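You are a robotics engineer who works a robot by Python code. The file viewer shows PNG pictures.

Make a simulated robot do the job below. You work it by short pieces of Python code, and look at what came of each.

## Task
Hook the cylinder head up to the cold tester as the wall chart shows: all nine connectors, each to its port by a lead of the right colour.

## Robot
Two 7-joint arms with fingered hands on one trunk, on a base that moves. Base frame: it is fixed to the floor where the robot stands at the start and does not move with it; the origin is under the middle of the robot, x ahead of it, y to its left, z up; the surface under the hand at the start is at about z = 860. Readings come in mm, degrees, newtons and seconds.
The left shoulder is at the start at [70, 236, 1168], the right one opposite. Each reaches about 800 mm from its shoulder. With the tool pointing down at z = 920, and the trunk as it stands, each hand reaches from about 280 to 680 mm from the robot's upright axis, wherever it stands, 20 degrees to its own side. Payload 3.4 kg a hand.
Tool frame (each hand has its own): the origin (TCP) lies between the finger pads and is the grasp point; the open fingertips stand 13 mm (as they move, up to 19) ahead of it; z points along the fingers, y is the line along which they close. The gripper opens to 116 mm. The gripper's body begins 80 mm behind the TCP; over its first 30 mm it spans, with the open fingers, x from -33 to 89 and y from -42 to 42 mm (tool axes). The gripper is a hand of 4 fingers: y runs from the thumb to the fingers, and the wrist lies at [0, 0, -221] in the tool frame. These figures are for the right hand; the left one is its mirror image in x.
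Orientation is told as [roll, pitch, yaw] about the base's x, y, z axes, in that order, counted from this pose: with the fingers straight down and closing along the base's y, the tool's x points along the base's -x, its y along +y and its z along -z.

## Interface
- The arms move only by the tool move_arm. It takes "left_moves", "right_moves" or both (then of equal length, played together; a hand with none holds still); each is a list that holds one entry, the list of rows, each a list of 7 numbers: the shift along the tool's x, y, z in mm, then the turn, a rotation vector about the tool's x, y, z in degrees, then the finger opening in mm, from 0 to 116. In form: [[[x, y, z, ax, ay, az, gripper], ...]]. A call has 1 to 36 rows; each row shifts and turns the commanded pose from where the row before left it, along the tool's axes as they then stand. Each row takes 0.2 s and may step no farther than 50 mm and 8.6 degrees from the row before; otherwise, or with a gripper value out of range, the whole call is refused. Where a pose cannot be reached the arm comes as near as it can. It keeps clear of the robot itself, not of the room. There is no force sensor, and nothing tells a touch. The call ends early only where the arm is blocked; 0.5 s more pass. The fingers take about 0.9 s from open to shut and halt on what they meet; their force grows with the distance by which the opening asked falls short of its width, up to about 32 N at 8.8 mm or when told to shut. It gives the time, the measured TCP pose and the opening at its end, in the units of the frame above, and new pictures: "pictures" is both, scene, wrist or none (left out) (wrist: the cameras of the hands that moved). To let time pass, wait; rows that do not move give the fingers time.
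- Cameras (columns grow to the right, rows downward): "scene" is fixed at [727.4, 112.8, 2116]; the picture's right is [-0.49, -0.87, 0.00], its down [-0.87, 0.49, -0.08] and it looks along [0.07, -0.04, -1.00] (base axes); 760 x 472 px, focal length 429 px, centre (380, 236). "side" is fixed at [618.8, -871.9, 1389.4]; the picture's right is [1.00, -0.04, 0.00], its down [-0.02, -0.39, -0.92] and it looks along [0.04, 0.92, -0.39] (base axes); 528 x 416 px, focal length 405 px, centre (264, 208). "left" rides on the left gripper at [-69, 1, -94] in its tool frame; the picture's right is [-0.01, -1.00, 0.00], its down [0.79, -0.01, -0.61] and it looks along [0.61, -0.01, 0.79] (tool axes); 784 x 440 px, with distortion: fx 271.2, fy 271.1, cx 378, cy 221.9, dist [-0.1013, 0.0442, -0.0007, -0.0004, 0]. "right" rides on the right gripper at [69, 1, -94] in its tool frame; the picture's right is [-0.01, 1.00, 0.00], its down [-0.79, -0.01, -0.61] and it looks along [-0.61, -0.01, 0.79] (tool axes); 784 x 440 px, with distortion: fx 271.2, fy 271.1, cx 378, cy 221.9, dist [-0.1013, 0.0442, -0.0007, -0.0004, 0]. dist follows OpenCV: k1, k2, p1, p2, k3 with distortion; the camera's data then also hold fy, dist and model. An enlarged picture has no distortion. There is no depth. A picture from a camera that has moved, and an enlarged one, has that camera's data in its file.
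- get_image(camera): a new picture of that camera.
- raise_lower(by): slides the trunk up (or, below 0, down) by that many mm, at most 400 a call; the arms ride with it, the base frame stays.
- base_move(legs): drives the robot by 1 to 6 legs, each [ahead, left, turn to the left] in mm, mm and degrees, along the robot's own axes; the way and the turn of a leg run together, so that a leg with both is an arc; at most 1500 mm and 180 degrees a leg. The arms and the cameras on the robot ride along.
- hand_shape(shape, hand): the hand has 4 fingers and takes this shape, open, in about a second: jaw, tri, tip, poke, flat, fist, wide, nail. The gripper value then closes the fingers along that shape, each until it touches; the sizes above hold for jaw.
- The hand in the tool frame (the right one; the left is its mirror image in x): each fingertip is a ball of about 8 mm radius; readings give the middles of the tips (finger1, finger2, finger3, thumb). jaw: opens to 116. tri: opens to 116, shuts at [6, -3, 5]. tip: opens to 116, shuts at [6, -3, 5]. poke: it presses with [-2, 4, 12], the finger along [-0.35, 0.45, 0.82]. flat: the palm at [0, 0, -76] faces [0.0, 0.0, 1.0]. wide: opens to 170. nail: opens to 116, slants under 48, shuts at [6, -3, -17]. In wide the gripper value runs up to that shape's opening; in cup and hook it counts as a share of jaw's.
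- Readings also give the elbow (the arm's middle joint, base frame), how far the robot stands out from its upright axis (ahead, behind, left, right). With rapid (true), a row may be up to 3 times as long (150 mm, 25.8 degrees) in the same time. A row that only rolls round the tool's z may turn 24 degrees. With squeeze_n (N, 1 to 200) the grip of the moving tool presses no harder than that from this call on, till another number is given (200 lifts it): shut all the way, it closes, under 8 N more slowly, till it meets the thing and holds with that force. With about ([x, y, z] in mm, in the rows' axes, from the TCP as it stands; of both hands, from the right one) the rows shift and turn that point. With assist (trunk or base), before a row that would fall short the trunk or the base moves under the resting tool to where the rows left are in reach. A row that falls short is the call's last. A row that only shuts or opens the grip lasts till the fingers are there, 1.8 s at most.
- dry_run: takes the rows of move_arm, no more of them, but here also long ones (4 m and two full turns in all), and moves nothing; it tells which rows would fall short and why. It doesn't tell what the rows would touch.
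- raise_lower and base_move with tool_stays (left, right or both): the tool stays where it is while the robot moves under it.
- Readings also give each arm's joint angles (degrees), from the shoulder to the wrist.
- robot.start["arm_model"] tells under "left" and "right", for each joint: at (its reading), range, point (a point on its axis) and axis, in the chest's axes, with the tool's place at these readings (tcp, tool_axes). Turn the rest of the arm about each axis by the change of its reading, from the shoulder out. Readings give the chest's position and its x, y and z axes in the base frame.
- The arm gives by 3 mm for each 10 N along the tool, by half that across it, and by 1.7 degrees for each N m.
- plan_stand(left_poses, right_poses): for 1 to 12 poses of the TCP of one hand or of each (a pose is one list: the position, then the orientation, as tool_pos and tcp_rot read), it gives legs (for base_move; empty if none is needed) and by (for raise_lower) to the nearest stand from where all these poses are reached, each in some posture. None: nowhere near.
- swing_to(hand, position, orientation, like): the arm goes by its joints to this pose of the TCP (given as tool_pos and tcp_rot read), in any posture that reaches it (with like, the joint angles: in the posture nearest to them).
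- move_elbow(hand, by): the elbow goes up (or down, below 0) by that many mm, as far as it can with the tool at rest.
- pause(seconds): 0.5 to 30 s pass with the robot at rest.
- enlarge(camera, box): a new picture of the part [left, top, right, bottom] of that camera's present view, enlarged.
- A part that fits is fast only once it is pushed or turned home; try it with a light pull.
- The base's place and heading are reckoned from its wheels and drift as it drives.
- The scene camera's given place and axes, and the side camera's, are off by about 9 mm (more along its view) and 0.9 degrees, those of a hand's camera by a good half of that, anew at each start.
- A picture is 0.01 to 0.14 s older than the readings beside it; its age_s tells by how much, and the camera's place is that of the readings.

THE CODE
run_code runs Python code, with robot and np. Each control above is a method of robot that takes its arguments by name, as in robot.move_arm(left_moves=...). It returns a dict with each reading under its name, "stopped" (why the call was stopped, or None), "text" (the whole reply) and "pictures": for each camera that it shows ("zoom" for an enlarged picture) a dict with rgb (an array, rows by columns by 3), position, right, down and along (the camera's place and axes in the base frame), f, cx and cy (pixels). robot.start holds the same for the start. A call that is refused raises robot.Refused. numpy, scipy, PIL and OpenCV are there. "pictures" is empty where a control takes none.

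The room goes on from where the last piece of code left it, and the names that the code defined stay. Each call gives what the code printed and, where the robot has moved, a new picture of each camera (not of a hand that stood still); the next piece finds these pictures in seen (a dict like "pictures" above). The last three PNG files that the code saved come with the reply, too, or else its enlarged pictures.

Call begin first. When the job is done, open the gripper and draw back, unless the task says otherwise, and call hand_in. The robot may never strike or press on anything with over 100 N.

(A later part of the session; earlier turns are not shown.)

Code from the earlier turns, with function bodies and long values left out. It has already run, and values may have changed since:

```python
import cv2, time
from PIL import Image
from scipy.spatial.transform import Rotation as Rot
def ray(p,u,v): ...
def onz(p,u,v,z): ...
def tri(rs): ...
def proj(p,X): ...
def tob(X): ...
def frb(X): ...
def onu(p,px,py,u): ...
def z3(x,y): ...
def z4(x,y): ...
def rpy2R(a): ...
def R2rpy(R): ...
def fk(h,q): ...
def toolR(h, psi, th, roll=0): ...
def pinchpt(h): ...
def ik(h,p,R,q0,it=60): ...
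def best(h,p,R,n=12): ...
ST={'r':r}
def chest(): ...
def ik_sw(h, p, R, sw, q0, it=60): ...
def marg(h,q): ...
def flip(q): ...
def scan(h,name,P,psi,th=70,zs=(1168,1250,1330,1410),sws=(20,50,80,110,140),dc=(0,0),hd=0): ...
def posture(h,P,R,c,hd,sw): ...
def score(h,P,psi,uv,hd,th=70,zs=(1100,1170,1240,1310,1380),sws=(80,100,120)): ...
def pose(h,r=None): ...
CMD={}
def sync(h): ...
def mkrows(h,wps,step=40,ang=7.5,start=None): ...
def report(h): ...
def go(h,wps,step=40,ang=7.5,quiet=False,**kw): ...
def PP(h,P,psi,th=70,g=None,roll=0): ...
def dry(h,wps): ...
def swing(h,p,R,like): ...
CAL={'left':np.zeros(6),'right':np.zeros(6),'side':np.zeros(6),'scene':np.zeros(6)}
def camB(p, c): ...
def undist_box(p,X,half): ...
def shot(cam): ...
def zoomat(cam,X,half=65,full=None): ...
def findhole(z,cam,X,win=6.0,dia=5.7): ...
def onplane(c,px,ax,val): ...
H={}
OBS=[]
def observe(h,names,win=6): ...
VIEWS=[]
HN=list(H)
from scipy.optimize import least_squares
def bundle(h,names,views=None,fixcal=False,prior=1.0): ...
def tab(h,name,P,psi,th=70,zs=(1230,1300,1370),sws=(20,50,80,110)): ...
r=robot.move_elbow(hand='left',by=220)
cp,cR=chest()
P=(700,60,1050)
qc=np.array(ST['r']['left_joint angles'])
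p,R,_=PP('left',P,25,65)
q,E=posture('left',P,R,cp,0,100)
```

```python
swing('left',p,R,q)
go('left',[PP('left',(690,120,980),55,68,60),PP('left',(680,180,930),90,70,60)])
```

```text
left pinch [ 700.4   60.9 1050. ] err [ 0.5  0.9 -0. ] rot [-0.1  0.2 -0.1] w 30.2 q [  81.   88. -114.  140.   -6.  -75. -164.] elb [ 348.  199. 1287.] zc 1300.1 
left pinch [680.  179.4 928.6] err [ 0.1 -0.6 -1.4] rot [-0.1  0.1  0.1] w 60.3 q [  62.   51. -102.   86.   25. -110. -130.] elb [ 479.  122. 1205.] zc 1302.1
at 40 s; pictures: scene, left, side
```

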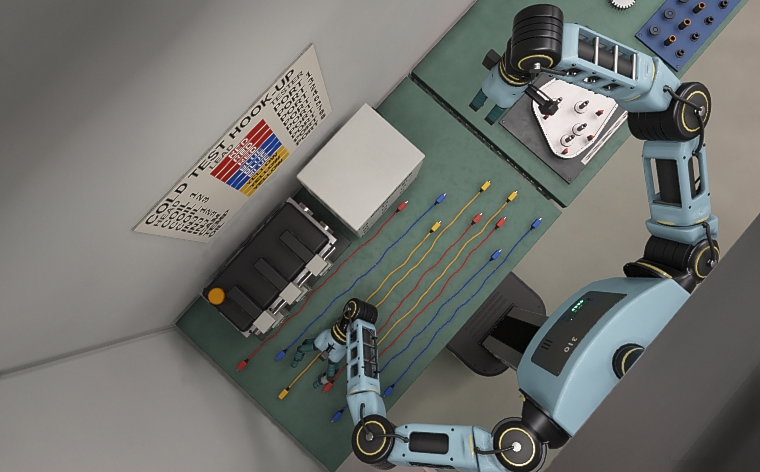

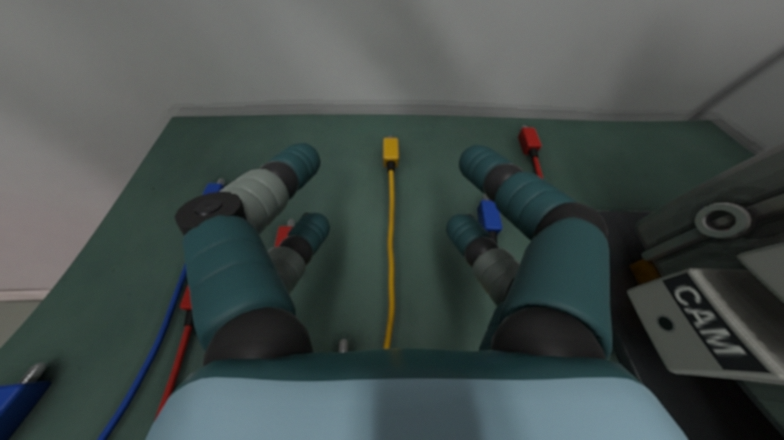

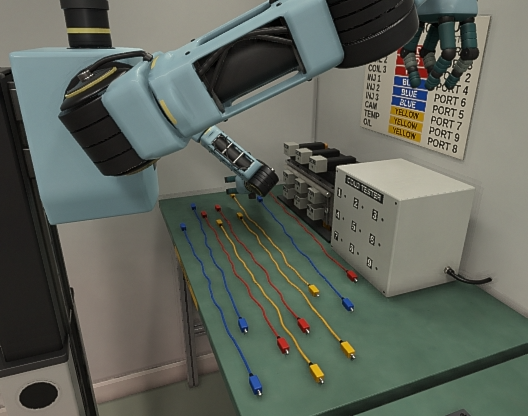

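```python
observe('left',['CAM','I1'])
full=shot('left');X=onplane(camB(full,CAL['left']),(391,150),2,866);print(X)
PV=[]
def pview(h,X,half=65):
    z=zoomat(h,X,half);PV.append(z);return z
pview('left',X)
go('left',[PP('left',(X[0],X[1]-15,900),90,68,60)]);pview('left',X)
go('left',[PP('left',(X[0]-30,X[1]-50,920),50,65,80)]);pview('left',X);observe('left',HN)
```

```text
['CAM']
[687.  306.6 866. ]
left pinch [687.  290.4 898.7] err [ 0.  -1.3 -1.3] rot [ 0.2 -0.  -0.1] w 60.3 q [  61.   55. -105.   70.   24.  -89. -134.] elb [ 467.  135. 1207.] zc 1300.5 
left pinch [656.2 257.1 919.6] err [-0.9  0.6 -0.4] rot [-0.2 -0.1  0.2] w 80.5 q [  61.   84. -113.  108.  -11.  -69. -136.] elb [ 355.  197. 1266.] zc 1301.0 
['CAM']
at 44 s; pictures: scene, left, side, 114_zoom.png, 117_zoom.png, 119_zoom.png
```

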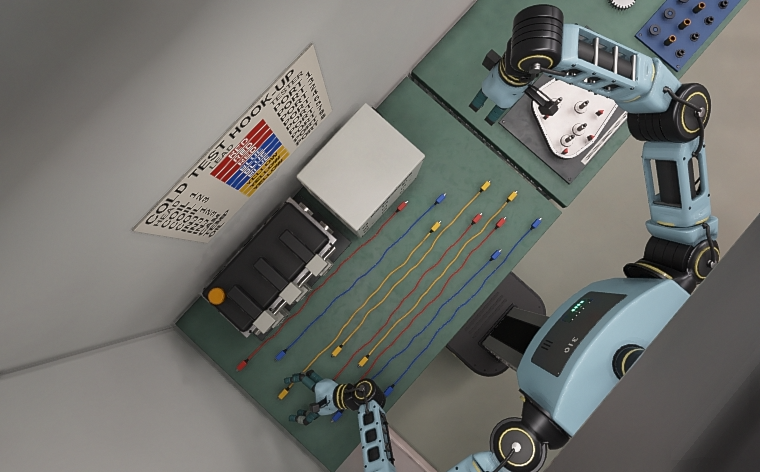

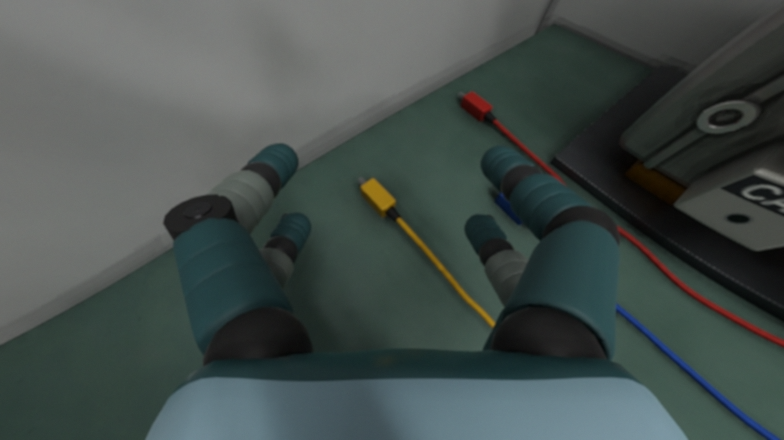

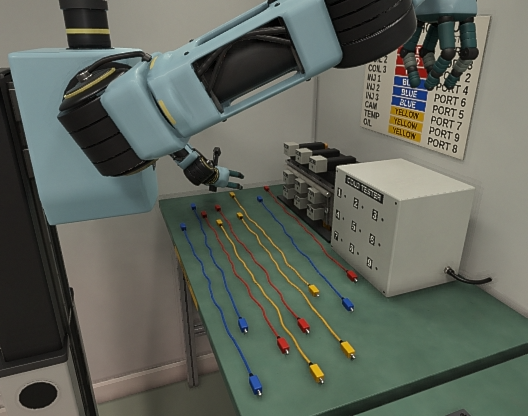

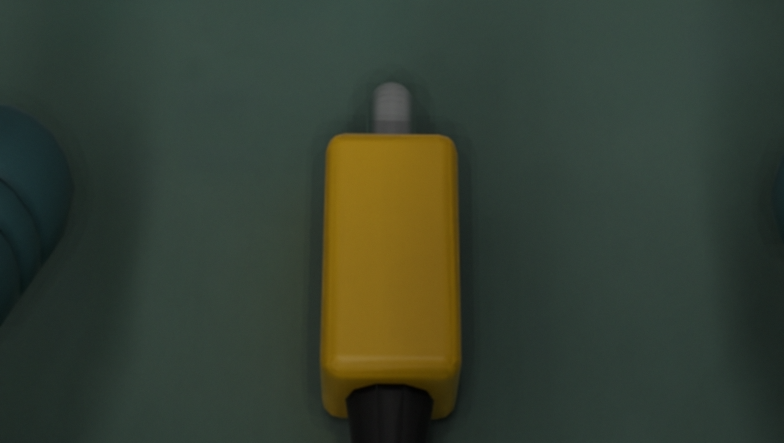

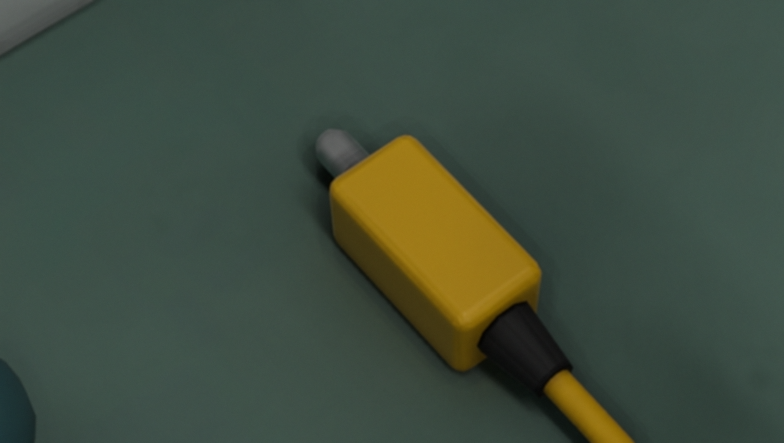

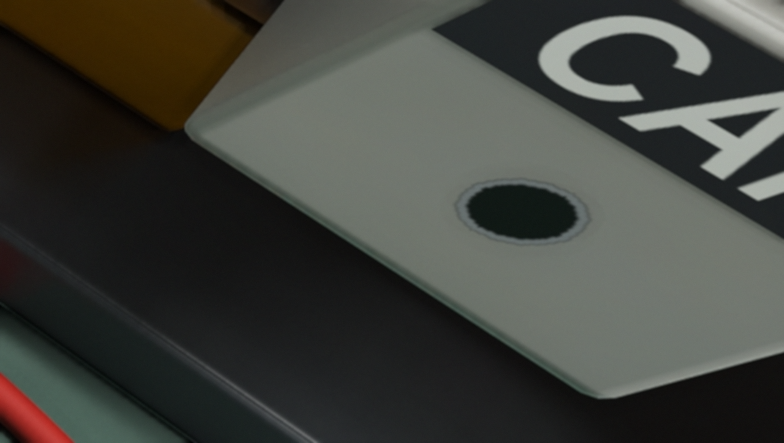

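```python
bundle('left',HN)
def cmask(rgb,col):
    a=cv2.GaussianBlur(rgb,(0,0),0.8).astype(np.float32);R_,G_,B_=a[...,0],a[...,1],a[...,2];s=a.sum(2)+12
    if col=='Y': v=(R_+G_*0.3-1.3*B_)/s;return (v>0.27)&(R_>G_*0.98)
    if col=='R': v=(R_-G_)/s;return v>0.2
    if col=='B': v=(B_-np.maximum(G_,R_))/s;return v>0.14
sph=np.array([[np.cos(a)*np.cos(b),np.sin(a)*np.cos(b),np.sin(b)] for a in np.linspace(0,np.pi/2,4) for b in np.linspace(0,np.pi/2,4)])
sg=np.array([[i,j,k] for i in(-1,1) for j in(-1,1) for k in(-1,1)])
def boxpts(L,W,Hh,r): return np.concatenate([s*(np.array([L/2-r,W/2-r,Hh/2-r])+r*sph) for s in sg])
def projN(c,X):
    X=X-c['position'];z=X@c['along'];return np.c_[c['f']*(X@c['right'])/z+c['cx'],c['f']*(X@c['down'])/z+c['cy']]
def hulldist(P2,pts):
    hl=P2[cv2.convexHull(P2.astype(np.float32),returnPoints=False)[:,0]]
    e=np.roll(hl,-1,0)-hl;l=np.linalg.norm(e,axis=1);k=l>1e-6;hl,e,l=hl[k],e[k],l[k]
    n=np.c_[e[:,1],-e[:,0]]/l[:,None]
    if ((hl.mean(0)-hl[0])@n[0])>0: n=-n
    return (pts@n.T-(hl*n).sum(1)).max(1)
def blobcontour(z,cam,X,col):
    c=camB(z,CAL[cam]);s=c['f']/((X-c['position'])@c['along']);m=cmask(z['rgb'],col).astype(np.uint8)
    k=max(3,int(5.5*s))|1
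    core=cv2.morphologyEx(m,cv2.MORPH_OPEN,cv2.getStructuringElement(cv2.MORPH_ELLIPSE,(k,k)))
    n,lab,st,cen=cv2.connectedComponentsWithStats(core)
    if n<2: return None
    pc=proj(c,X);i=1+np.argmin(np.linalg.norm(cen[1:]-pc,axis=1))
    reg=cv2.dilate((lab==i).astype(np.uint8),np.ones((k//2|1,k//2|1),np.uint8))&m
    cnt=max(cv2.findContours(reg,cv2.RETR_EXTERNAL,cv2.CHAIN_APPROX_NONE)[0],key=len)[:,0].astype(float)
    hl=cv2.convexHull(cnt.astype(np.float32))[:,0]
    d=hulldist(hl.astype(float),cnt);ok=(d>-0.15*s-1)&(cnt[:,0]>1)&(cnt[:,1]>1)&(cnt[:,0]<m.shape[1]-2)&(cnt[:,1]<m.shape[0]-2)
    return c,cnt[ok][::2]+0.5,s,cen[i]+0.5
BC=[blobcontour(z,'left',X,'Y') for z in PV]
def res(x):
    Rz=Rot.from_euler('z',x[3],degrees=True).as_matrix();B=boxpts(*x[4:8])@Rz.T+x[:3]
    return np.concatenate([(hulldist(projN(c,B+(x[8+2*i]*c['right']+x[9+2*i]*c['down'])),pts)+0.5)/s for i,(c,pts,s,_) in enumerate(BC)]+[x[8:]*0.5])
s=least_squares(res,np.r_[X,90,28,15,15,1.5,np.zeros(6)],loss='soft_l1',f_scale=0.15,diff_step=None,x_scale=1.0)
print(s.x.round(2).tolist(),np.sqrt(np.mean(s.fun**2)))
x=s.x
print(tri([ray(camB(PV[1],CAL['left']),392,98),ray(camB(PV[2],CAL['left']),333,146)]))
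```

```text
C1 [ 821.8  135.9 1056.8] [0.5 0.5 0.7]
C2 [ 821.7   45.3 1056.5] [0.5 0.6 0.7]
C3 [ 821.5  -45.2 1056.3] [0.6 0.6 0.7]
I1 [821.5 136.2 963.1] [0.5 0.5 0.8]
I2 [821.2  45.6 963. ] [0.5 0.5 0.8]
I3 [821.2 -45.1 962.6] [0.6 0.6 0.8]
CAM [821.3 136.3 912.3] [0.6 0.5 0.8]
TEMP [821.1  45.7 912.1] [0.6 0.5 0.9]
OIL [821.  -44.9 911.9] [0.7 0.6 0.9]
cal [-4.61  3.41 -6.77 -0.86 -0.52  0.01] [0.62 0.69 0.58 0.14 0.11 0.1 ] rms mm 0.031877900434030486 view rms [0.38 0.19 0.25 0.04 0.04 0.05]
[685.6, 302.37, 865.03, 89.74, 27.72, 14.01, 14.46, 1.97, 0.72, -0.35, 0.1, 2.0, 2.4, 0.09] 0.3150873313963479
(array([685.9, 319.8, 869.1]), [0.2, 0.2])
at 44 s; pictures: none, as the robot has not moved
```

```python
def overlay(z,c,B,pts,extra=()):
    im=(np.clip((z['rgb']/255.)**0.7,0,1)*255).astype(np.uint8).copy();P2=projN(c,B)
    cv2.polylines(im,[cv2.convexHull((P2-0.5).round().astype(np.int32))],True,(255,0,255),1)
    for p_ in pts: cv2.circle(im,(int(p_[0]),int(p_[1])),1,(0,255,255),-1)
    for X_ in extra: cv2.drawMarker(im,tuple(int(a) for a in proj(c,X_)),(255,255,0),0,14,1)
    return im
Rz=Rot.from_euler('z',x[3],degrees=True).as_matrix();B=boxpts(*x[4:8])@Rz.T+x[:3]
Image.fromarray(np.concatenate([overlay(z,b[0],B,b[1])[:,200:600] for z,b in zip(PV,BC)],1)).save('ov.png')
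```

```text
at 44 s; pictures: ov.png
```

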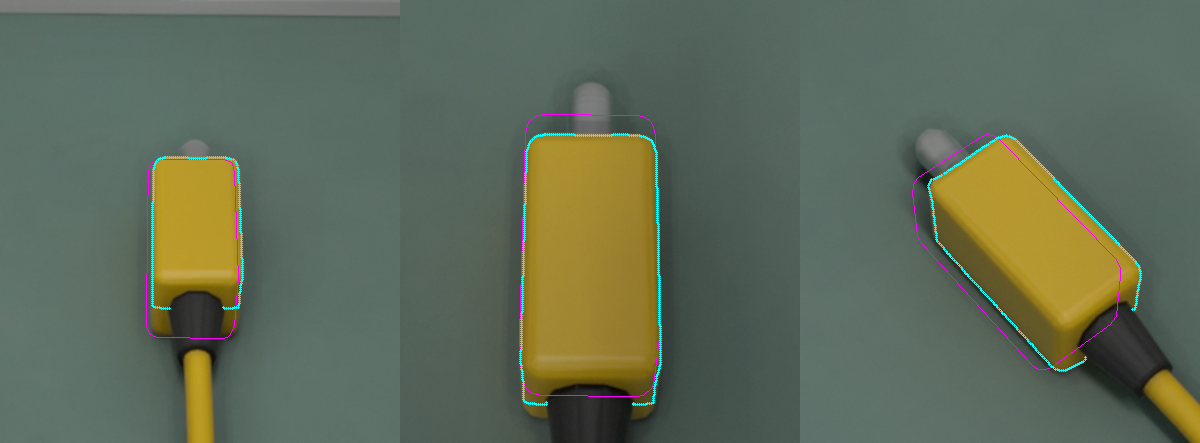

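```python
def blobcontour(z,cam,X,col):
    c=camB(z,CAL[cam]);s=c['f']/((X-c['position'])@c['along']);m=cmask(z['rgb'],col).astype(np.uint8)
    m=cv2.morphologyEx(m,cv2.MORPH_OPEN,np.ones((3,3),np.uint8))
    k=max(3,int(5.5*s))|1
    core=cv2.morphologyEx(m,cv2.MORPH_OPEN,cv2.getStructuringElement(cv2.MORPH_ELLIPSE,(k,k)))
    n,lab,st,cen=cv2.connectedComponentsWithStats(core)
    if n<2: return None
    pc=proj(c,X);i=1+np.argmin(np.linalg.norm(cen[1:]-pc,axis=1))
    near=cv2.distanceTransform((lab!=i).astype(np.uint8),cv2.DIST_L2,3)<7*s
    n2,l2=cv2.connectedComponents(m&near.astype(np.uint8));reg=(l2==np.bincount(l2[lab==i]).argmax()).astype(np.uint8)
    cnt=max(cv2.findContours(reg,cv2.RETR_EXTERNAL,cv2.CHAIN_APPROX_NONE)[0],key=len)[:,0].astype(float)
    hl=cv2.convexHull(cnt.astype(np.float32))[:,0]
    d=hulldist(hl.astype(float),cnt);ok=(d>-0.1*s-1)&(cnt[:,0]>1)&(cnt[:,1]>1)&(cnt[:,0]<m.shape[1]-2)&(cnt[:,1]<m.shape[0]-2)
    return c,cnt[ok][::2]+0.5,s,cen[i]+0.5
BC=[blobcontour(z,'left',X,'Y') for z in PV]
s=least_squares(res,np.r_[X,90,28,15,15,1.5,np.zeros(6)],loss='soft_l1',f_scale=0.15)
x=s.x;print(s.x.round(2).tolist(),np.sqrt(np.mean(s.fun**2)))
Rz=Rot.from_euler('z',x[3],degrees=True).as_matrix();B=boxpts(*x[4:8])@Rz.T+x[:3]
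Image.fromarray(np.concatenate([overlay(z,b[0],B,b[1],[x[:3]+Rz[:,0]*(x[4]/2+k) for k in (0,5,7,9)])[:,200:600] for z,b in zip(PV,BC)],1)).save('ov.png')
```

```text
[685.75, 299.45, 868.12, 89.76, 27.36, 13.72, 14.26, 1.92, 0.4, -0.12, -0.1, 0.92, 0.44, -0.11] 0.08081232575012312
at 44 s; pictures: ov.png
```

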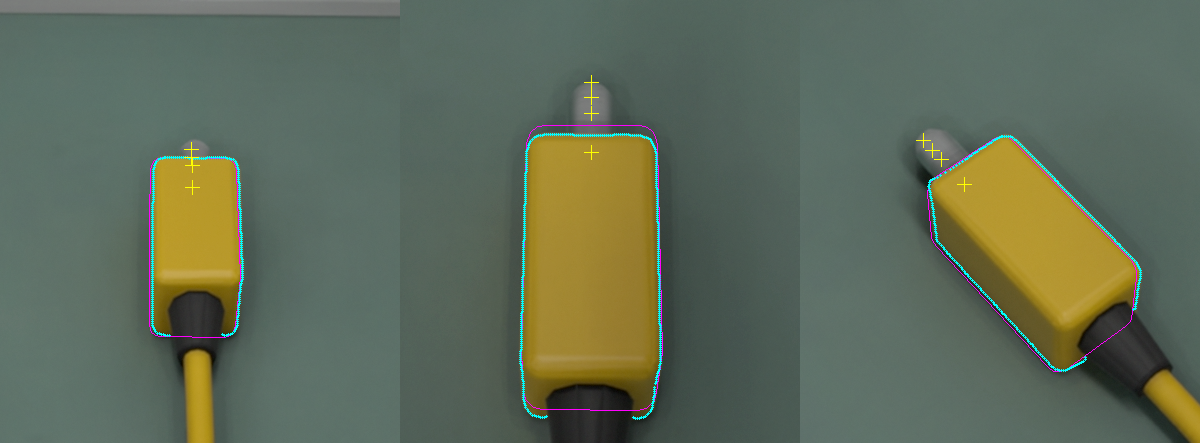

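```python
PL,PW,PR,PIN=28.,14.,2.,10.
BOX=boxpts(PL,PW,PW,PR)
ZP=867.3
def fittable(z,cam,X,col,psi,zc=None,show=True):
    c,pts,s,cen=blobcontour(z,cam,np.array(X,float),col);X0=onplane(c,cen,2,ZP if zc is None else zc)
    def res(x):
        Rz=Rot.from_euler('z',x[3],degrees=True).as_matrix()
        return np.r_[(hulldist(projN(c,BOX@Rz.T+x[:3]),pts)+0.5)/s/0.1*np.sqrt(30/len(pts)),(x[2]-X0[2])/0.15]
    so=min([least_squares(res,np.r_[X0,psi+d],loss='soft_l1',f_scale=1.5) for d in (0,-25,25)],key=lambda a:a.cost);x=so.x
    Rz=Rot.from_euler('z',x[3],degrees=True).as_matrix()
    if show: Image.fromarray(overlay(z,c,BOX@Rz.T+x[:3],pts,[x[:3]+Rz[:,0]*(PL/2+PIN-2)])).save('ov.png')
    print('plug',x.round(2),'cost',round(so.cost,1));return x
def settle(h,wp,n=2,tol=0.35):
    # bring the measured pose onto the aim
    p,R,g=wp;go(h,[wp],quiet=True)
    for i in range(n):
        pm,Rm=pose(h);e=(p+R@pinchpt(h))-(pm+Rm@pinchpt(h))
        if np.abs(e).max()<tol: break
        go(h,[(CMD[h][0]+e*0.9,R,g)],quiet=True)
    report(h)
def pinchfor(x,back=8.5,z=869.): 
    f=np.array([np.cos(np.radians(x[3])),np.sin(np.radians(x[3])),0]);P=x[:3]-f*back;P[2]=z;return P
xp=np.array([685.75,299.45,867.3,89.8])
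go('left',[PP('left',pinchfor(xp,z=905),xp[3],70,28),PP('left',pinchfor(xp,z=885),xp[3],70,28)])
z=zoomat('left',xp[:3],80);xp=fittable(z,'left',xp[:3],'Y',xp[3]);print(ST['r']['left_fingertips'])
```

```text
left pinch [685.6 291.7 885.1] err [-0.1  0.6  0.1] rot [0.3 0.1 0.3] w 28.7 q [  58.   52. -105.   66.   23.  -89. -132.] elb [ 471.  123. 1196.] zc 1304.2 
plug [685.  300.1 865.7  89.7] cost 24.9
[[-19.0, 21.9, 5.7], [18.9, 22.5, 5.1], [18.7, -21.5, 4.1], [-19.1, -21.9, 3.7]]
at 46 s; pictures: scene, left, side, ov.png
```

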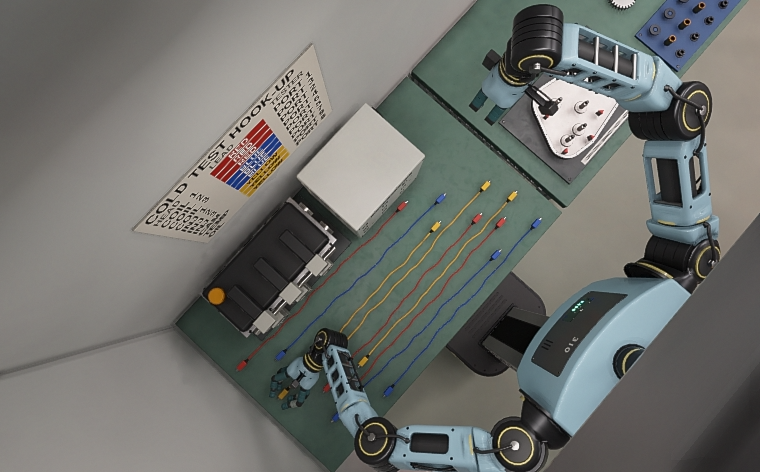

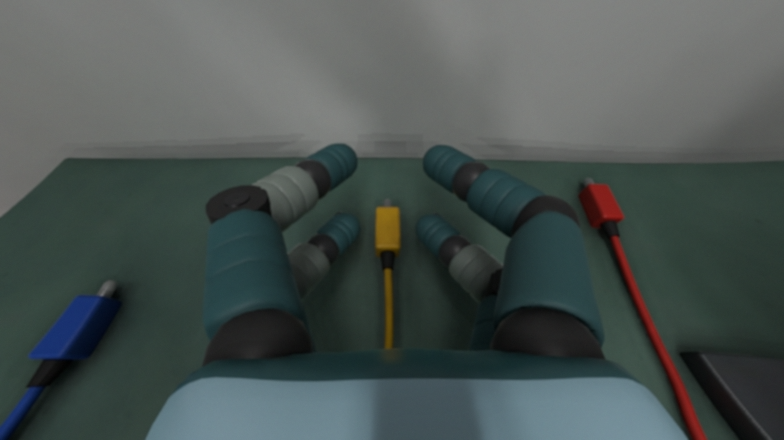

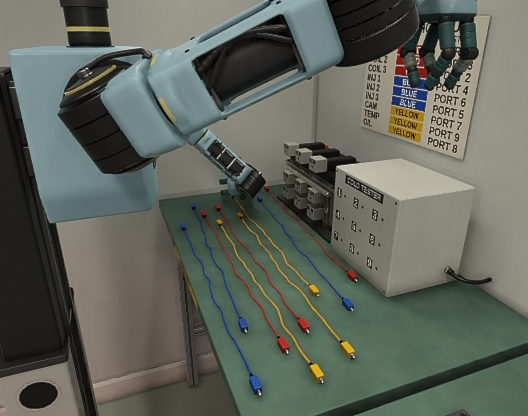

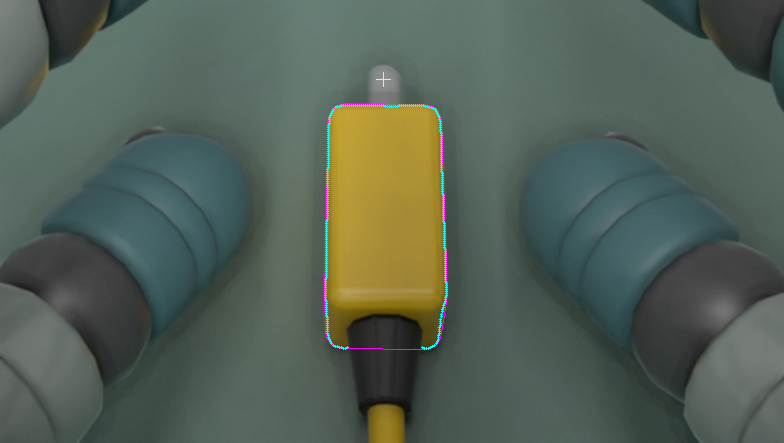

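```python
xp=np.array([685.3,299.6,867.3,89.7])
settle('left',PP('left',pinchfor(xp,z=874),xp[3],70,26))
for i in range(8):
    p,R=CMD['left'];go('left',[(p+[0,0,-1.0],R,26)],quiet=True)
    pm,Rm=pose('left');ft=np.array(ST['r']['left_fingertips'])
    print((CMD['left'][0]+R@pinchpt('left')),pm+Rm@pinchpt('left'),np.degrees(Rot.from_matrix(Rm@R.T).as_rotvec()).round(2),ft[1],ft[2])
z=zoomat('left',xp[:3],80);x2=fittable(z,'left',xp[:3],'Y',xp[3])
```

```text
left pinch [683.2 292.  875.1] err [-1.5 -0.1  0.6] rot [0.2 0.1 0.2] w 26.0 q [  56.   50. -105.   63.   23.  -87. -132.] elb [ 471.  118. 1187.] zc 1304.2 
[684.7 292.  873.5] [685.9 292.2 873.3] [0.2 0.1 0.2] [19.  20.8  5.3] [ 19.  -21.    4.7]
[684.7 292.  872.5] [684.7 292.3 872.2] [0.  0.1 0.2] [19.  20.8  5.3] [ 19.  -21.    4.7]
[684.7 292.  871.5] [685.3 291.4 871.9] [0.2 0.1 0.3] [19.  20.8  5.3] [ 19.  -21.    4.7]
[684.7 292.  870.5] [683.8 292.6 870.3] [0.2 0.1 0.2] [19.  20.8  5.3] [ 19.  -21.    4.7]
[684.7 292.  869.5] [684.6 292.5 869.4] [0.2 0.1 0.3] [19.  20.8  5.3] [ 19.  -21.    4.7]
[684.7 292.  868.5] [683.9 291.5 869.3] [0.2 0.1 0.2] [19.  20.8  5.3] [ 19.  -21.    4.7]
[684.7 292.  867.5] [683.9 291.4 869.2] [0.2 0.1 0.2] [19.  20.8  5.3] [ 19.  -21.    4.7]
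[684.7 292.  866.5] [684.  291.6 867.8] [0.2 0.1 0.2] [19.  20.8  5.3] [ 19.  -21.    4.7]
plug [686.5 300.5 866.7  89.8] cost 16.7
at 52 s; pictures: scene, left, side, ov.png
```

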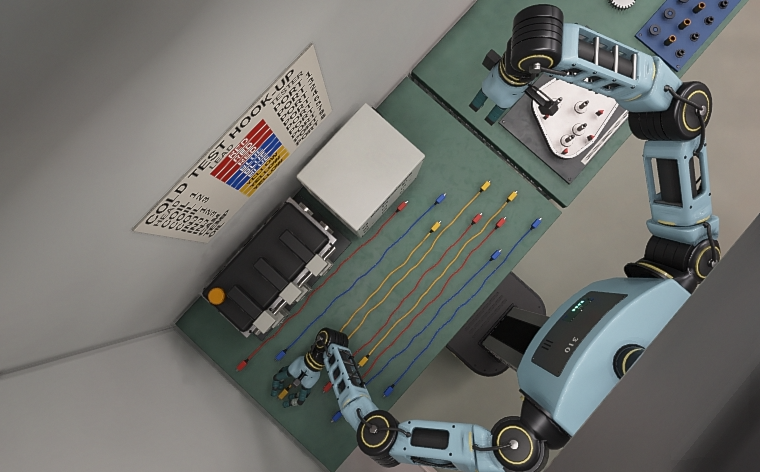

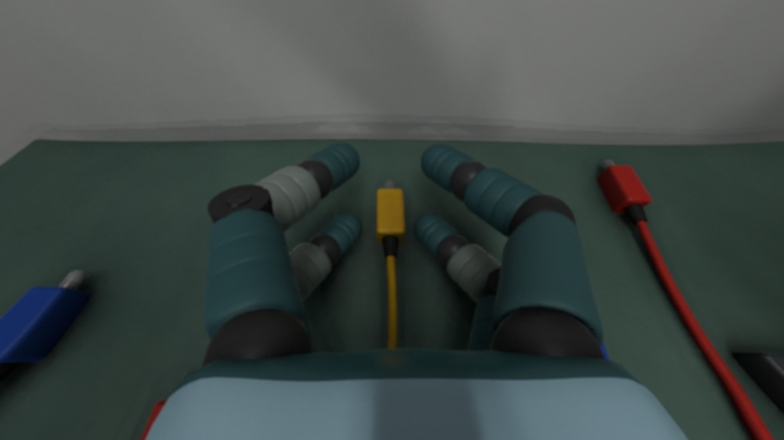

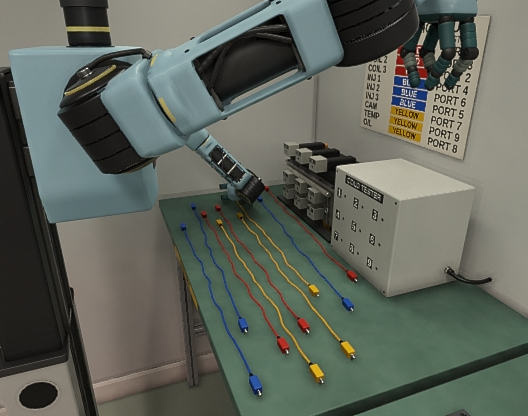

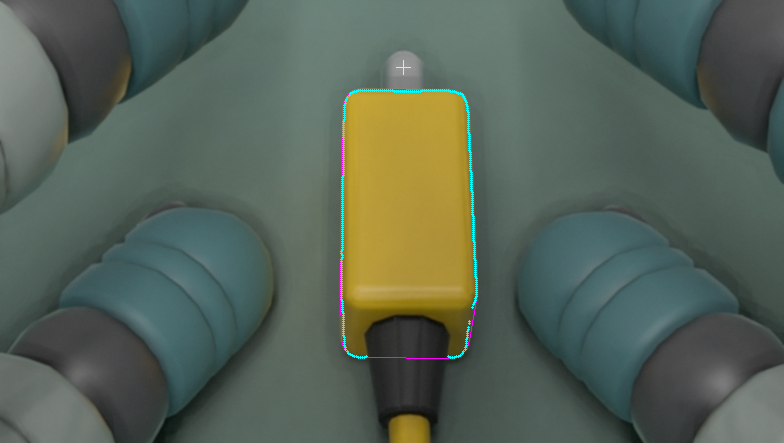

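```python
p,R=CMD['left'];go('left',[(p+[1.0,0,2.3],R,26)])
go('left',[(CMD['left'][0],R,4)]);print(ST['r']['left_fingertips'])
def inhandzoom(h,half=80):
    p,R=pose(h);return zoomat(h,p+R@pinchpt(h)+R[:,2]*10,half)
z=inhandzoom('left');x2=fittable(z,'left',xp[:3],'Y',xp[3])
go('left',[(CMD['left'][0]+[0,0,40],R,4)],step=8);print(ST['r']['left_fingertips'])
z=inhandzoom('left');Image.fromarray(z['rgb']).save('z2.png')
```

```text
left pinch [684.7 292.4 869.5] err [-1.   0.3  0.7] rot [0.2 0.1 0.3] w 26.0 q [  56.   49. -105.   61.   23.  -86. -132.] elb [ 474.  117. 1186.] zc 1304.2 
left pinch [684.7 292.5 869.5] err [-1.   0.4  0.7] rot [0.2 0.1 0.2] w 10.0 q [  56.   49. -105.   61.   23.  -86. -132.] elb [ 474.  117. 1186.] zc 1304.2 
[[-19.3, 3.7, 1.0], [18.9, 12.0, 3.8], [19.0, -12.3, 4.1], [-18.6, -6.3, -0.2]]
plug [685.7 299.6 865.   88.7] cost 42.9
left pinch [684.5 293.1 910.5] err [-1.2  1.1  1.7] rot [0.  0.  0.1] w 10.0 q [  60.   56. -104.   72.   22.  -91. -134.] elb [ 461.  138. 1213.] zc 1304.2 
[[-19.3, 3.7, 1.0], [18.9, 12.0, 3.8], [19.0, -12.3, 4.1], [-18.6, -6.3, -0.2]]
at 60 s; pictures: scene, left, side, ov.png, z2.png
```

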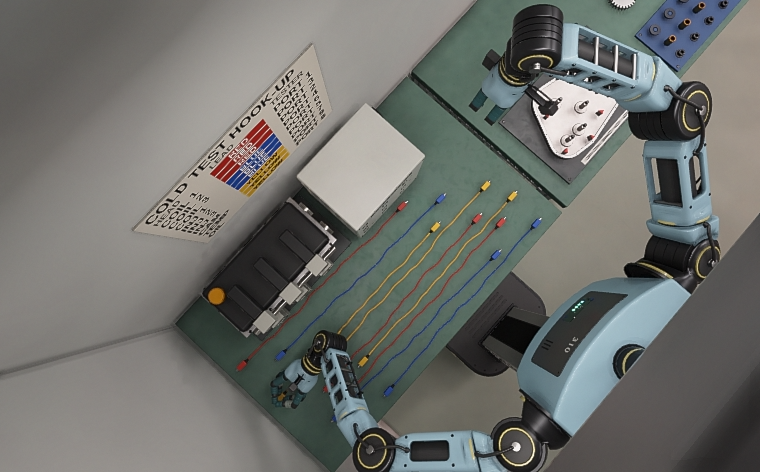

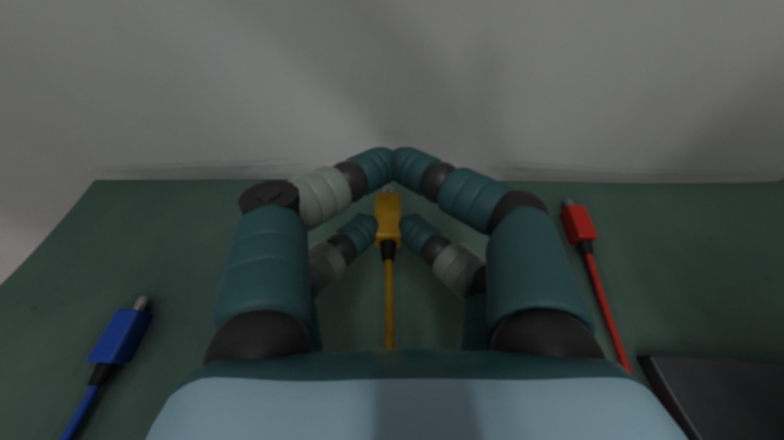

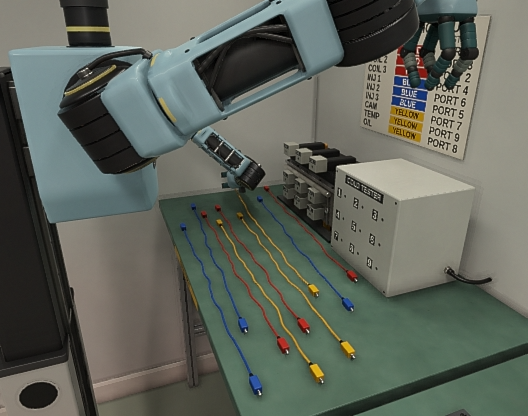

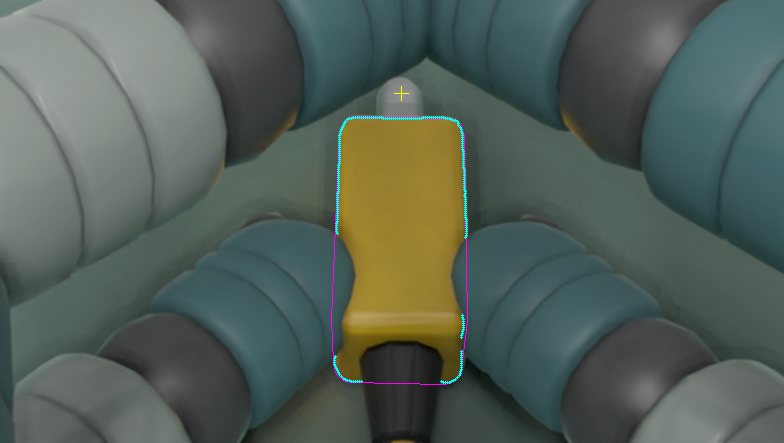

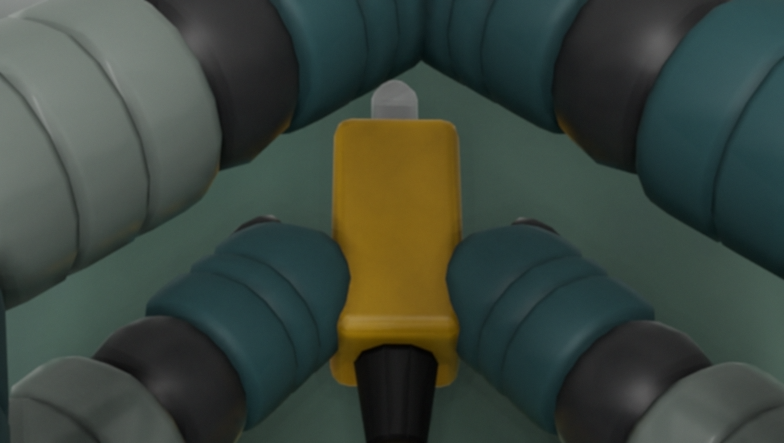

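```python
def camintool(h):
    Ts=[];Rs=[]
    for o in OBS:
        if o[0]!=h: continue
        p,R=pose(h,VIEWS[o[4]]);c=camB(o[2],CAL[h]);Ts.append(R.T@(c['position']-p));Rs.append(R.T@np.c_[c['right'],c['down'],c['along']])
    print(np.mean(Ts,0),np.std(Ts,0).round(2).tolist());return np.mean(Ts,0),Rot.from_matrix(np.array(Rs)).mean().as_matrix()
CT={'left':camintool('left')}
def camat(h,z,p,R):
    q=dict(z);Rc=R@CT[h][1];q.update(position=p+R@CT[h][0],right=Rc[:,0],down=Rc[:,1],along=Rc[:,2]);return q
TH=70
def plugR(a): return Rot.from_euler('ZYX',[a[0],-a[1],a[2]],degrees=True).as_matrix()  # yaw, pitch (up), roll
def fithand(h,z,col,prior=None,pinpx=None,show=True):
    pm,Rm=pose(h);_,pts,s,cen=blobcontour(z,h,pm+Rm@pinchpt(h)+Rm[:,2]*8,col)
    p,R,_=PP(h,(0,0,0),0,TH);c=camat(h,z,p,R)
    pr=np.array([8.,0,-2,0,0,0]) if prior is None else prior
    def res(x):
        Rp=plugR(x[3:]);r=(hulldist(projN(c,BOX@Rp.T+x[:3]),pts)+0.06*s+0.5)/s/0.1*np.sqrt(30/len(pts))
        r=np.sign(r)*np.sqrt(2*(np.sqrt(1+r*r)-1))
        e=[] if pinpx is None else (proj(c,x[:3]+Rp[:,0]*(PL/2+PIN-2))-pinpx)/s/0.1
        return np.r_[r,(x-pr)/[5,3,0.4,6,4,3],e]
    so=least_squares(res,pr);x=so.x;Rp=plugR(x[3:]);tip=x[:3]+Rp[:,0]*(PL/2+PIN)
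    if show: Image.fromarray(overlay(z,c,BOX@Rp.T+x[:3],pts,[tip-2*Rp[:,0]])).save('ov.png')
    print('inhand',x.round(2).tolist(),'tip',tip.round(2).tolist(),'cost',round(so.cost,1))
    return dict(x=x,tip=R.T@(tip-p),R=R.T@Rp)
IH=fithand('left',z,'Y')
def PT(h,tip,IH,g=None,psi=0,pitch=0):
    # tool pose that puts the pin tip at tip, pointing along psi; the hand is not rolled
    R=toolR(h,psi,TH+pitch);d=R@IH['R'][:,0];w=plugR([psi,pitch,0])[:,0]
    ax=np.cross(d,w);R=Rot.from_rotvec(ax/max(np.linalg.norm(ax),1e-9)*np.arcsin(np.linalg.norm(ax))).as_matrix()@R
    return (np.array(tip,float)-R@IH['tip'],R,g)
go('left',[PP('left',(700,230,930),60,70),PP('left',(730,160,930),15,70),PT('left',H['CAM']+[-25,0,0],IH)],step=20,ang=5)
z=inhandzoom('left');IH2=fithand('left',z,'Y')
robot.enlarge(camera='side',box=[250,160,338,229])
```

```text
[ -70.3    5.8 -101.2] [0.93, 1.07, 1.05]
inhand [8.35, 1.05, -2.99, -1.45, -0.69, -1.63] tip [32.34, 0.44, -3.28] cost 19.7
left pinch [763.7 136.  913.3] err [-0.1  0.9 -1.9] rot [0.  0.2 0.1] w 10.0 q [  66.   77. -120.   96.  -60.  -40. -118.] elb [ 382.  188. 1255.] zc 1303.4 
inhand [6.25, 1.03, -0.2, 15.38, 17.41, 28.7] tip [28.33, 7.1, 6.98] cost 766.8
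at 67 s; pictures: scene, left, side, ov.png
```

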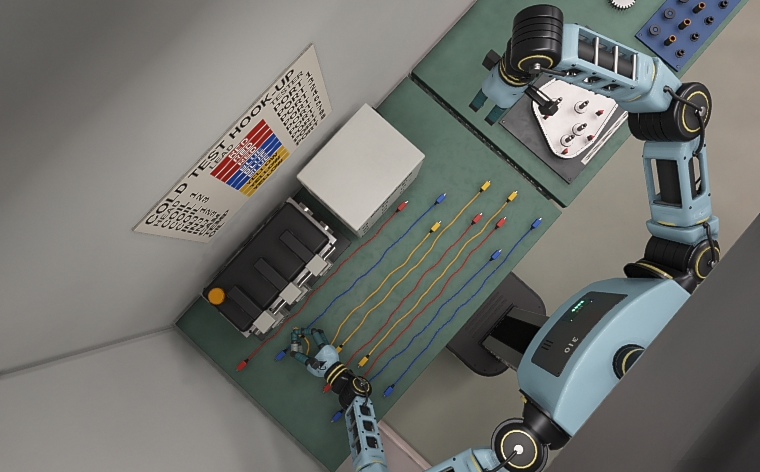

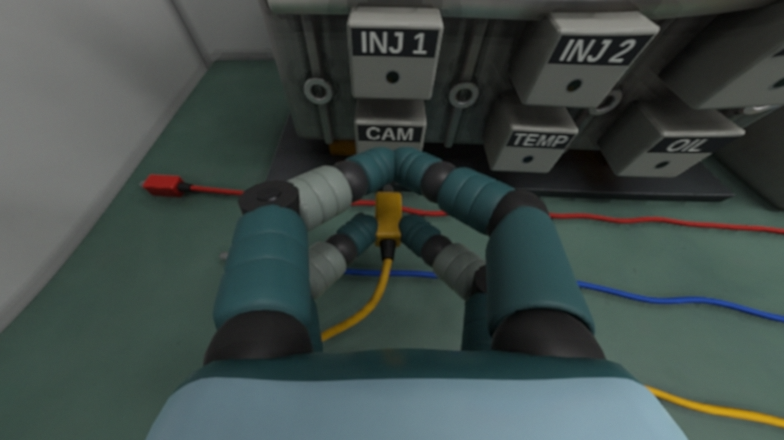

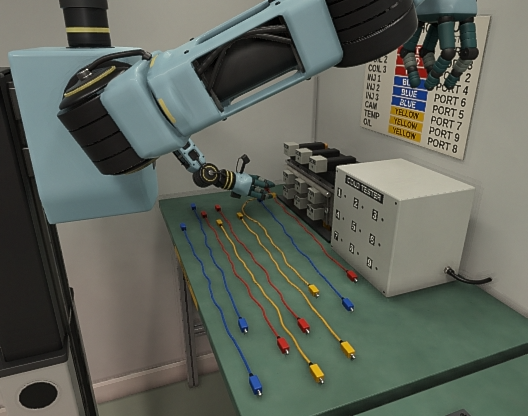

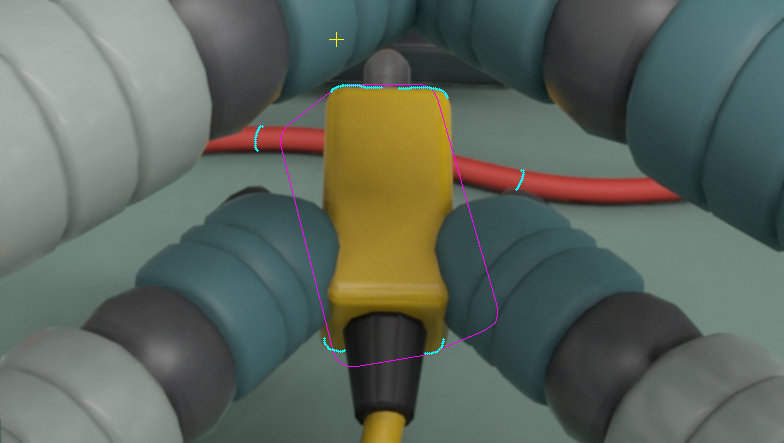

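```python
def cscore(rgb,col):
    a=cv2.GaussianBlur(rgb,(0,0),0.8).astype(np.float32);R_,G_,B_=a[...,0],a[...,1],a[...,2];s=a.sum(2)+12
    if col=='Y': return np.minimum((R_+G_*0.3-1.3*B_)/s-0.27,np.minimum((R_-0.98*G_)/s*3,(G_-0.55*R_)/s*5))
    if col=='R': return np.minimum((R_-G_)/s-0.2,(0.55*R_-G_)/s*3)
    if col=='B': return (B_-np.maximum(G_,R_))/s-0.14
def cmask(rgb,col): return cscore(rgb,col)>0
from scipy.ndimage import map_coordinates as mapc
def edgepts(S,P2,w,n=160):
    hl=P2[cv2.convexHull(P2.astype(np.float32),returnPoints=False)[:,0]];hl=np.r_[hl,hl[:1]]
    d=np.r_[0,np.cumsum(np.linalg.norm(np.diff(hl,axis=0),axis=1))];t=np.linspace(0,d[-1],n,endpoint=False)
    Q=np.c_[np.interp(t,d,hl[:,0]),np.interp(t,d,hl[:,1])];T=np.roll(Q,-1,0)-np.roll(Q,1,0);N=np.c_[T[:,1],-T[:,0]];N/=np.linalg.norm(N,axis=1)[:,None]
    if ((Q-Q.mean(0))*N).sum()<0: N=-N
    ks=np.arange(-w,w+.1,0.5);out=[]
    for q_,n_ in zip(Q,N):
        L_=q_+ks[:,None]*n_;v=mapc(S,[L_[:,1]-0.5,L_[:,0]-0.5],order=1,mode='nearest')
        i=np.where((v[:-1]>0)&(v[1:]<=0))[0]
        if len(i): i=i[np.argmin(np.abs(ks[i]))];out.append(L_[i]+n_*0.5*v[i]/(v[i]-v[i+1]))
    return np.array(out)
def rob(r): return np.sign(r)*np.sqrt(np.log1p(r*r))
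def pintip(z,c,x,Rp):
    # strongest grey edge at the pin's end, along the pin's axis
    a=proj(c,x+Rp[:,0]*(PL/2+PIN-2));b=proj(c,x+Rp[:,0]*(PL/2+PIN-1));d=(b-a)/np.linalg.norm(b-a);s=c['f']/((x+Rp[:,0]*22-c['position'])@c['along'])
    g=cv2.GaussianBlur(z['rgb'].astype(np.float32),(0,0),1.0);bst=None;an=np.radians(np.linspace(-100,100,41))+np.arctan2(d[1],d[0]);U=np.c_[np.cos(an),np.sin(an)]
    rr=2.02*s
    for dx in np.arange(-1.2*s,1.2*s,0.7):
      for dy in np.arange(-2*s,2*s,0.7):
        cc=a+[dx,dy];A=cc+U*(rr-1.5)-0.5;B_=cc+U*(rr+1.5)-0.5
        df=g[A[:,1].round().astype(int).clip(0,g.shape[0]-1),A[:,0].round().astype(int).clip(0,g.shape[1]-1)]-g[B_[:,1].round().astype(int).clip(0,g.shape[0]-1),B_[:,0].round().astype(int).clip(0,g.shape[1]-1)]
        sc_=np.sqrt(np.linalg.norm(df,axis=1)).mean()
        if bst is None or sc_>bst[0]: bst=(sc_,cc)
    return bst[1],rr
def fithand(h,z,col,prior=None,show=True,usepin=True):
    p,R,_=PP(h,(0,0,0),0,TH);c=camat(h,z,p,R);s=c['f']/135;S=cscore(z['rgb'],col)
    pr=np.array([8.3,0.8,-2.5,0,0,0]) if prior is None else prior;x=pr.copy();pinpx=None
    for w,sg_ in [(4,0.8),(2,0.3),(0.8,0.12),(0.6,0.1)]:
        Rp=plugR(x[3:]);pts=edgepts(S,projN(c,BOX@Rp.T+x[:3]),w*s)
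        if w==0.6 and usepin: pinpx,rr=pintip(z,c,x[:3],Rp)
        def res(x):
            Rp=plugR(x[3:]);r=rob((hulldist(projN(c,BOX@Rp.T+x[:3]),pts)/s+0.06)/sg_)*np.sqrt(30/len(pts))
            e=[] if pinpx is None else (proj(c,x[:3]+Rp[:,0]*(PL/2+PIN-2))-pinpx)/s/0.1
            return np.r_[r,(x-pr)/[5,3,0.4,6,4,3],e]
        so=least_squares(res,x);x=so.x
    Rp=plugR(x[3:]);tip=x[:3]+Rp[:,0]*(PL/2+PIN)
    if show:
        im=overlay(z,c,BOX@Rp.T+x[:3],pts,[tip-2*Rp[:,0]])
        if usepin: cv2.circle(im,tuple(int(a) for a in pinpx),int(rr),(255,0,0),1)
        Image.fromarray(im).save('ov.png')
    print('inhand',x.round(2).tolist(),'tip',tip.round(2).tolist(),'cost',round(so.cost,1))
    return dict(x=x,tip=R.T@(tip-p),R=R.T@Rp,pinpx=pinpx)
IH2=fithand('left',z,'Y',usepin=False);IH2=fithand('left',z,'Y')
def sidezoom(X,name='side.png',half=44):
    z=zoomat('side',X,half)
    if name: Image.fromarray((np.clip((z['rgb']/255.)**0.7,0,1)*255).astype(np.uint8)).resize((1056,832),Image.BICUBIC).save(name)
    return z
zs=sidezoom(H['TEMP'])
```

```text
inhand [8.58, 0.93, -2.62, -0.8, -0.08, 1.0] tip [32.58, 0.6, -2.65] cost 7.6
inhand [8.49, 0.94, -2.38, -1.07, -1.63, 0.6] tip [32.48, 0.49, -3.07] cost 8.4
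at 69 s; pictures: ov.png, side.png
```

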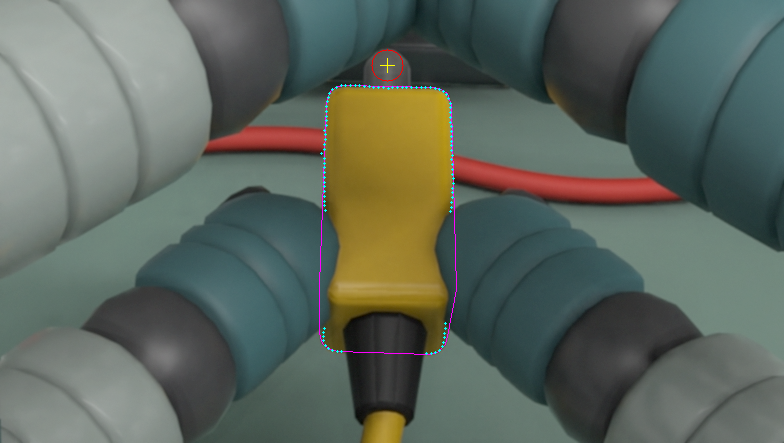

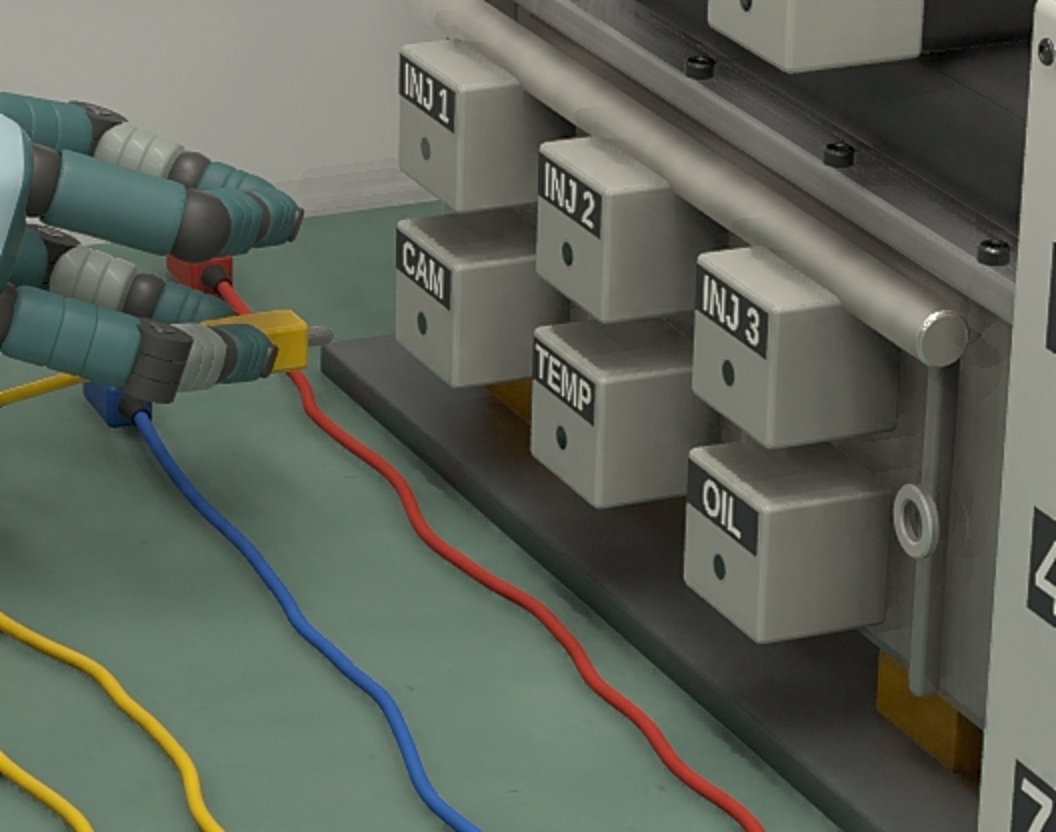

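```python
def locate(h,target,nmax=4,verbose=True):
    # true tool pose relative to the sockets, from the holes in view
    full=shot(h);pm,Rm=pose(h);obs=[]
    for n in sorted(H,key=lambda n:np.linalg.norm(H[n]-H[target])):
        if n in USED or np.linalg.norm(H[n]-H[target])>230: continue
        z=zoomat(h,H[n],65,full)
        if z is None: continue
        px=findhole(z,h,H[n],4)
        if px is not None: obs.append((n,z,px))
        if len(obs)>=nmax: break
    P0=pm+Rm@pinchpt(h)
    def ps(x):
        R=Rot.from_rotvec(np.radians(x[3:])).as_matrix()@Rm;return P0+x[:3]-R@pinchpt(h),R
    def res(x):
        p,R=ps(x);out=[]
        for n,z,px in obs:
            c=camat(h,z,p,R);out+=list(rob((proj(c,H[n])-px)/c['f']*((H[n]-c['position'])@c['along'])/0.15))
        return np.r_[out,x[:3]/1.0,x[3:]/0.15]
    so=least_squares(res,np.zeros(6))
    if verbose: print('locate',[o[0] for o in obs],so.x.round(2).tolist(),'cost',round(so.cost,1))
    return ps(so.x)
USED=set()
def tiperr(h,target,IH):
    p,R=locate(h,target);e=p+R@IH['tip']-H[target];d=R@IH['R'][:,0]
    print('tip-hole',e.round(2).tolist(),'yaw %.1f pitch %.1f'%(np.degrees(np.arctan2(d[1],d[0])),np.degrees(np.arcsin(d[2]))));return e
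def nudge(h,d,g=None,step=40,quiet=True): return go(h,[(CMD[h][0]+np.array(d,float),CMD[h][1],g)],step=step,quiet=quiet)
# side camera from the holes
zs=sidezoom(H['TEMP'],None)
sp=dict(I1=(426,149),I2=(567,253),I3=(728,372),CAM=(422,323),TEMP=(561,437),OIL=(719,567))
def res(x): 
    c=camB(zs,x);return np.r_[np.ravel([(proj(c,H[n])-np.array(px)/2)/0.4 for n,px in sp.items()]),x[:3]/12,x[3:]/1.0]
so=least_squares(res,np.zeros(6));CAL['side']=so.x;print(so.x,so.cost)
IH=IH2
e=tiperr('left','CAM',IH)
nudge('left',np.array([-5,0,0])-e,step=10)
e=tiperr('left','CAM',IH)
z=inhandzoom('left');IH2=fithand('left',z,'Y',IH['x'])
def sidecheck(target,e,name='side.png'):
    zs=sidezoom(H[target],None);c=camB(zs,CAL['side']);pc=proj(c,H[target]);k=6
    x0,y0=int(pc[0])-90,int(pc[1])-60
    M=np.array([[k,0,-k*x0+(k-1)/2],[0,k,-k*y0+(k-1)/2]],float)
    im=cv2.warpAffine((np.clip((zs['rgb']/255.)**0.7,0,1)*255).astype(np.uint8),M,(130*k,95*k),flags=cv2.INTER_CUBIC)
    f=lambda X:tuple(int(a) for a in (proj(c,X)-[x0,y0])*k)
    cv2.line(im,f(H[target]+[-45,0,0]),f(H[target]+[-28,0,0]),(255,0,255),1);cv2.line(im,f(H[target]+[3,0,0]),f(H[target]+[10,0,0]),(255,0,255),1)
    cv2.drawMarker(im,f(H[target]),(255,0,255),0,8,1)
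    if e is not None: cv2.drawMarker(im,f(H[target]+e),(0,255,255),0,12,1)
    Image.fromarray(im).save(name)
sidecheck('CAM',e)
```

```text
[ 1.1  3.1 11.9  0.3 -0.4  0.1] 1.7508137755361342
locate ['I1', 'TEMP', 'I2', 'OIL'] [-0.84, -0.91, 1.62, -0.06, -0.05, -0.07] cost 2.4
tip-hole [-25.89, 0.06, -0.13] yaw 0.5 pitch -1.1
locate ['I1', 'TEMP', 'I2', 'OIL'] [-0.23, -0.65, 1.0, -0.01, -0.02, -0.06] cost 0.9
tip-hole [-5.13, 0.12, 0.29] yaw 0.5 pitch -1.0
inhand [8.32, 1.05, -2.17, -0.42, -1.71, 3.1] tip [32.3, 0.87, -2.89] cost 18.5
at 76 s; pictures: scene, left, side, ov.png, side.png
```

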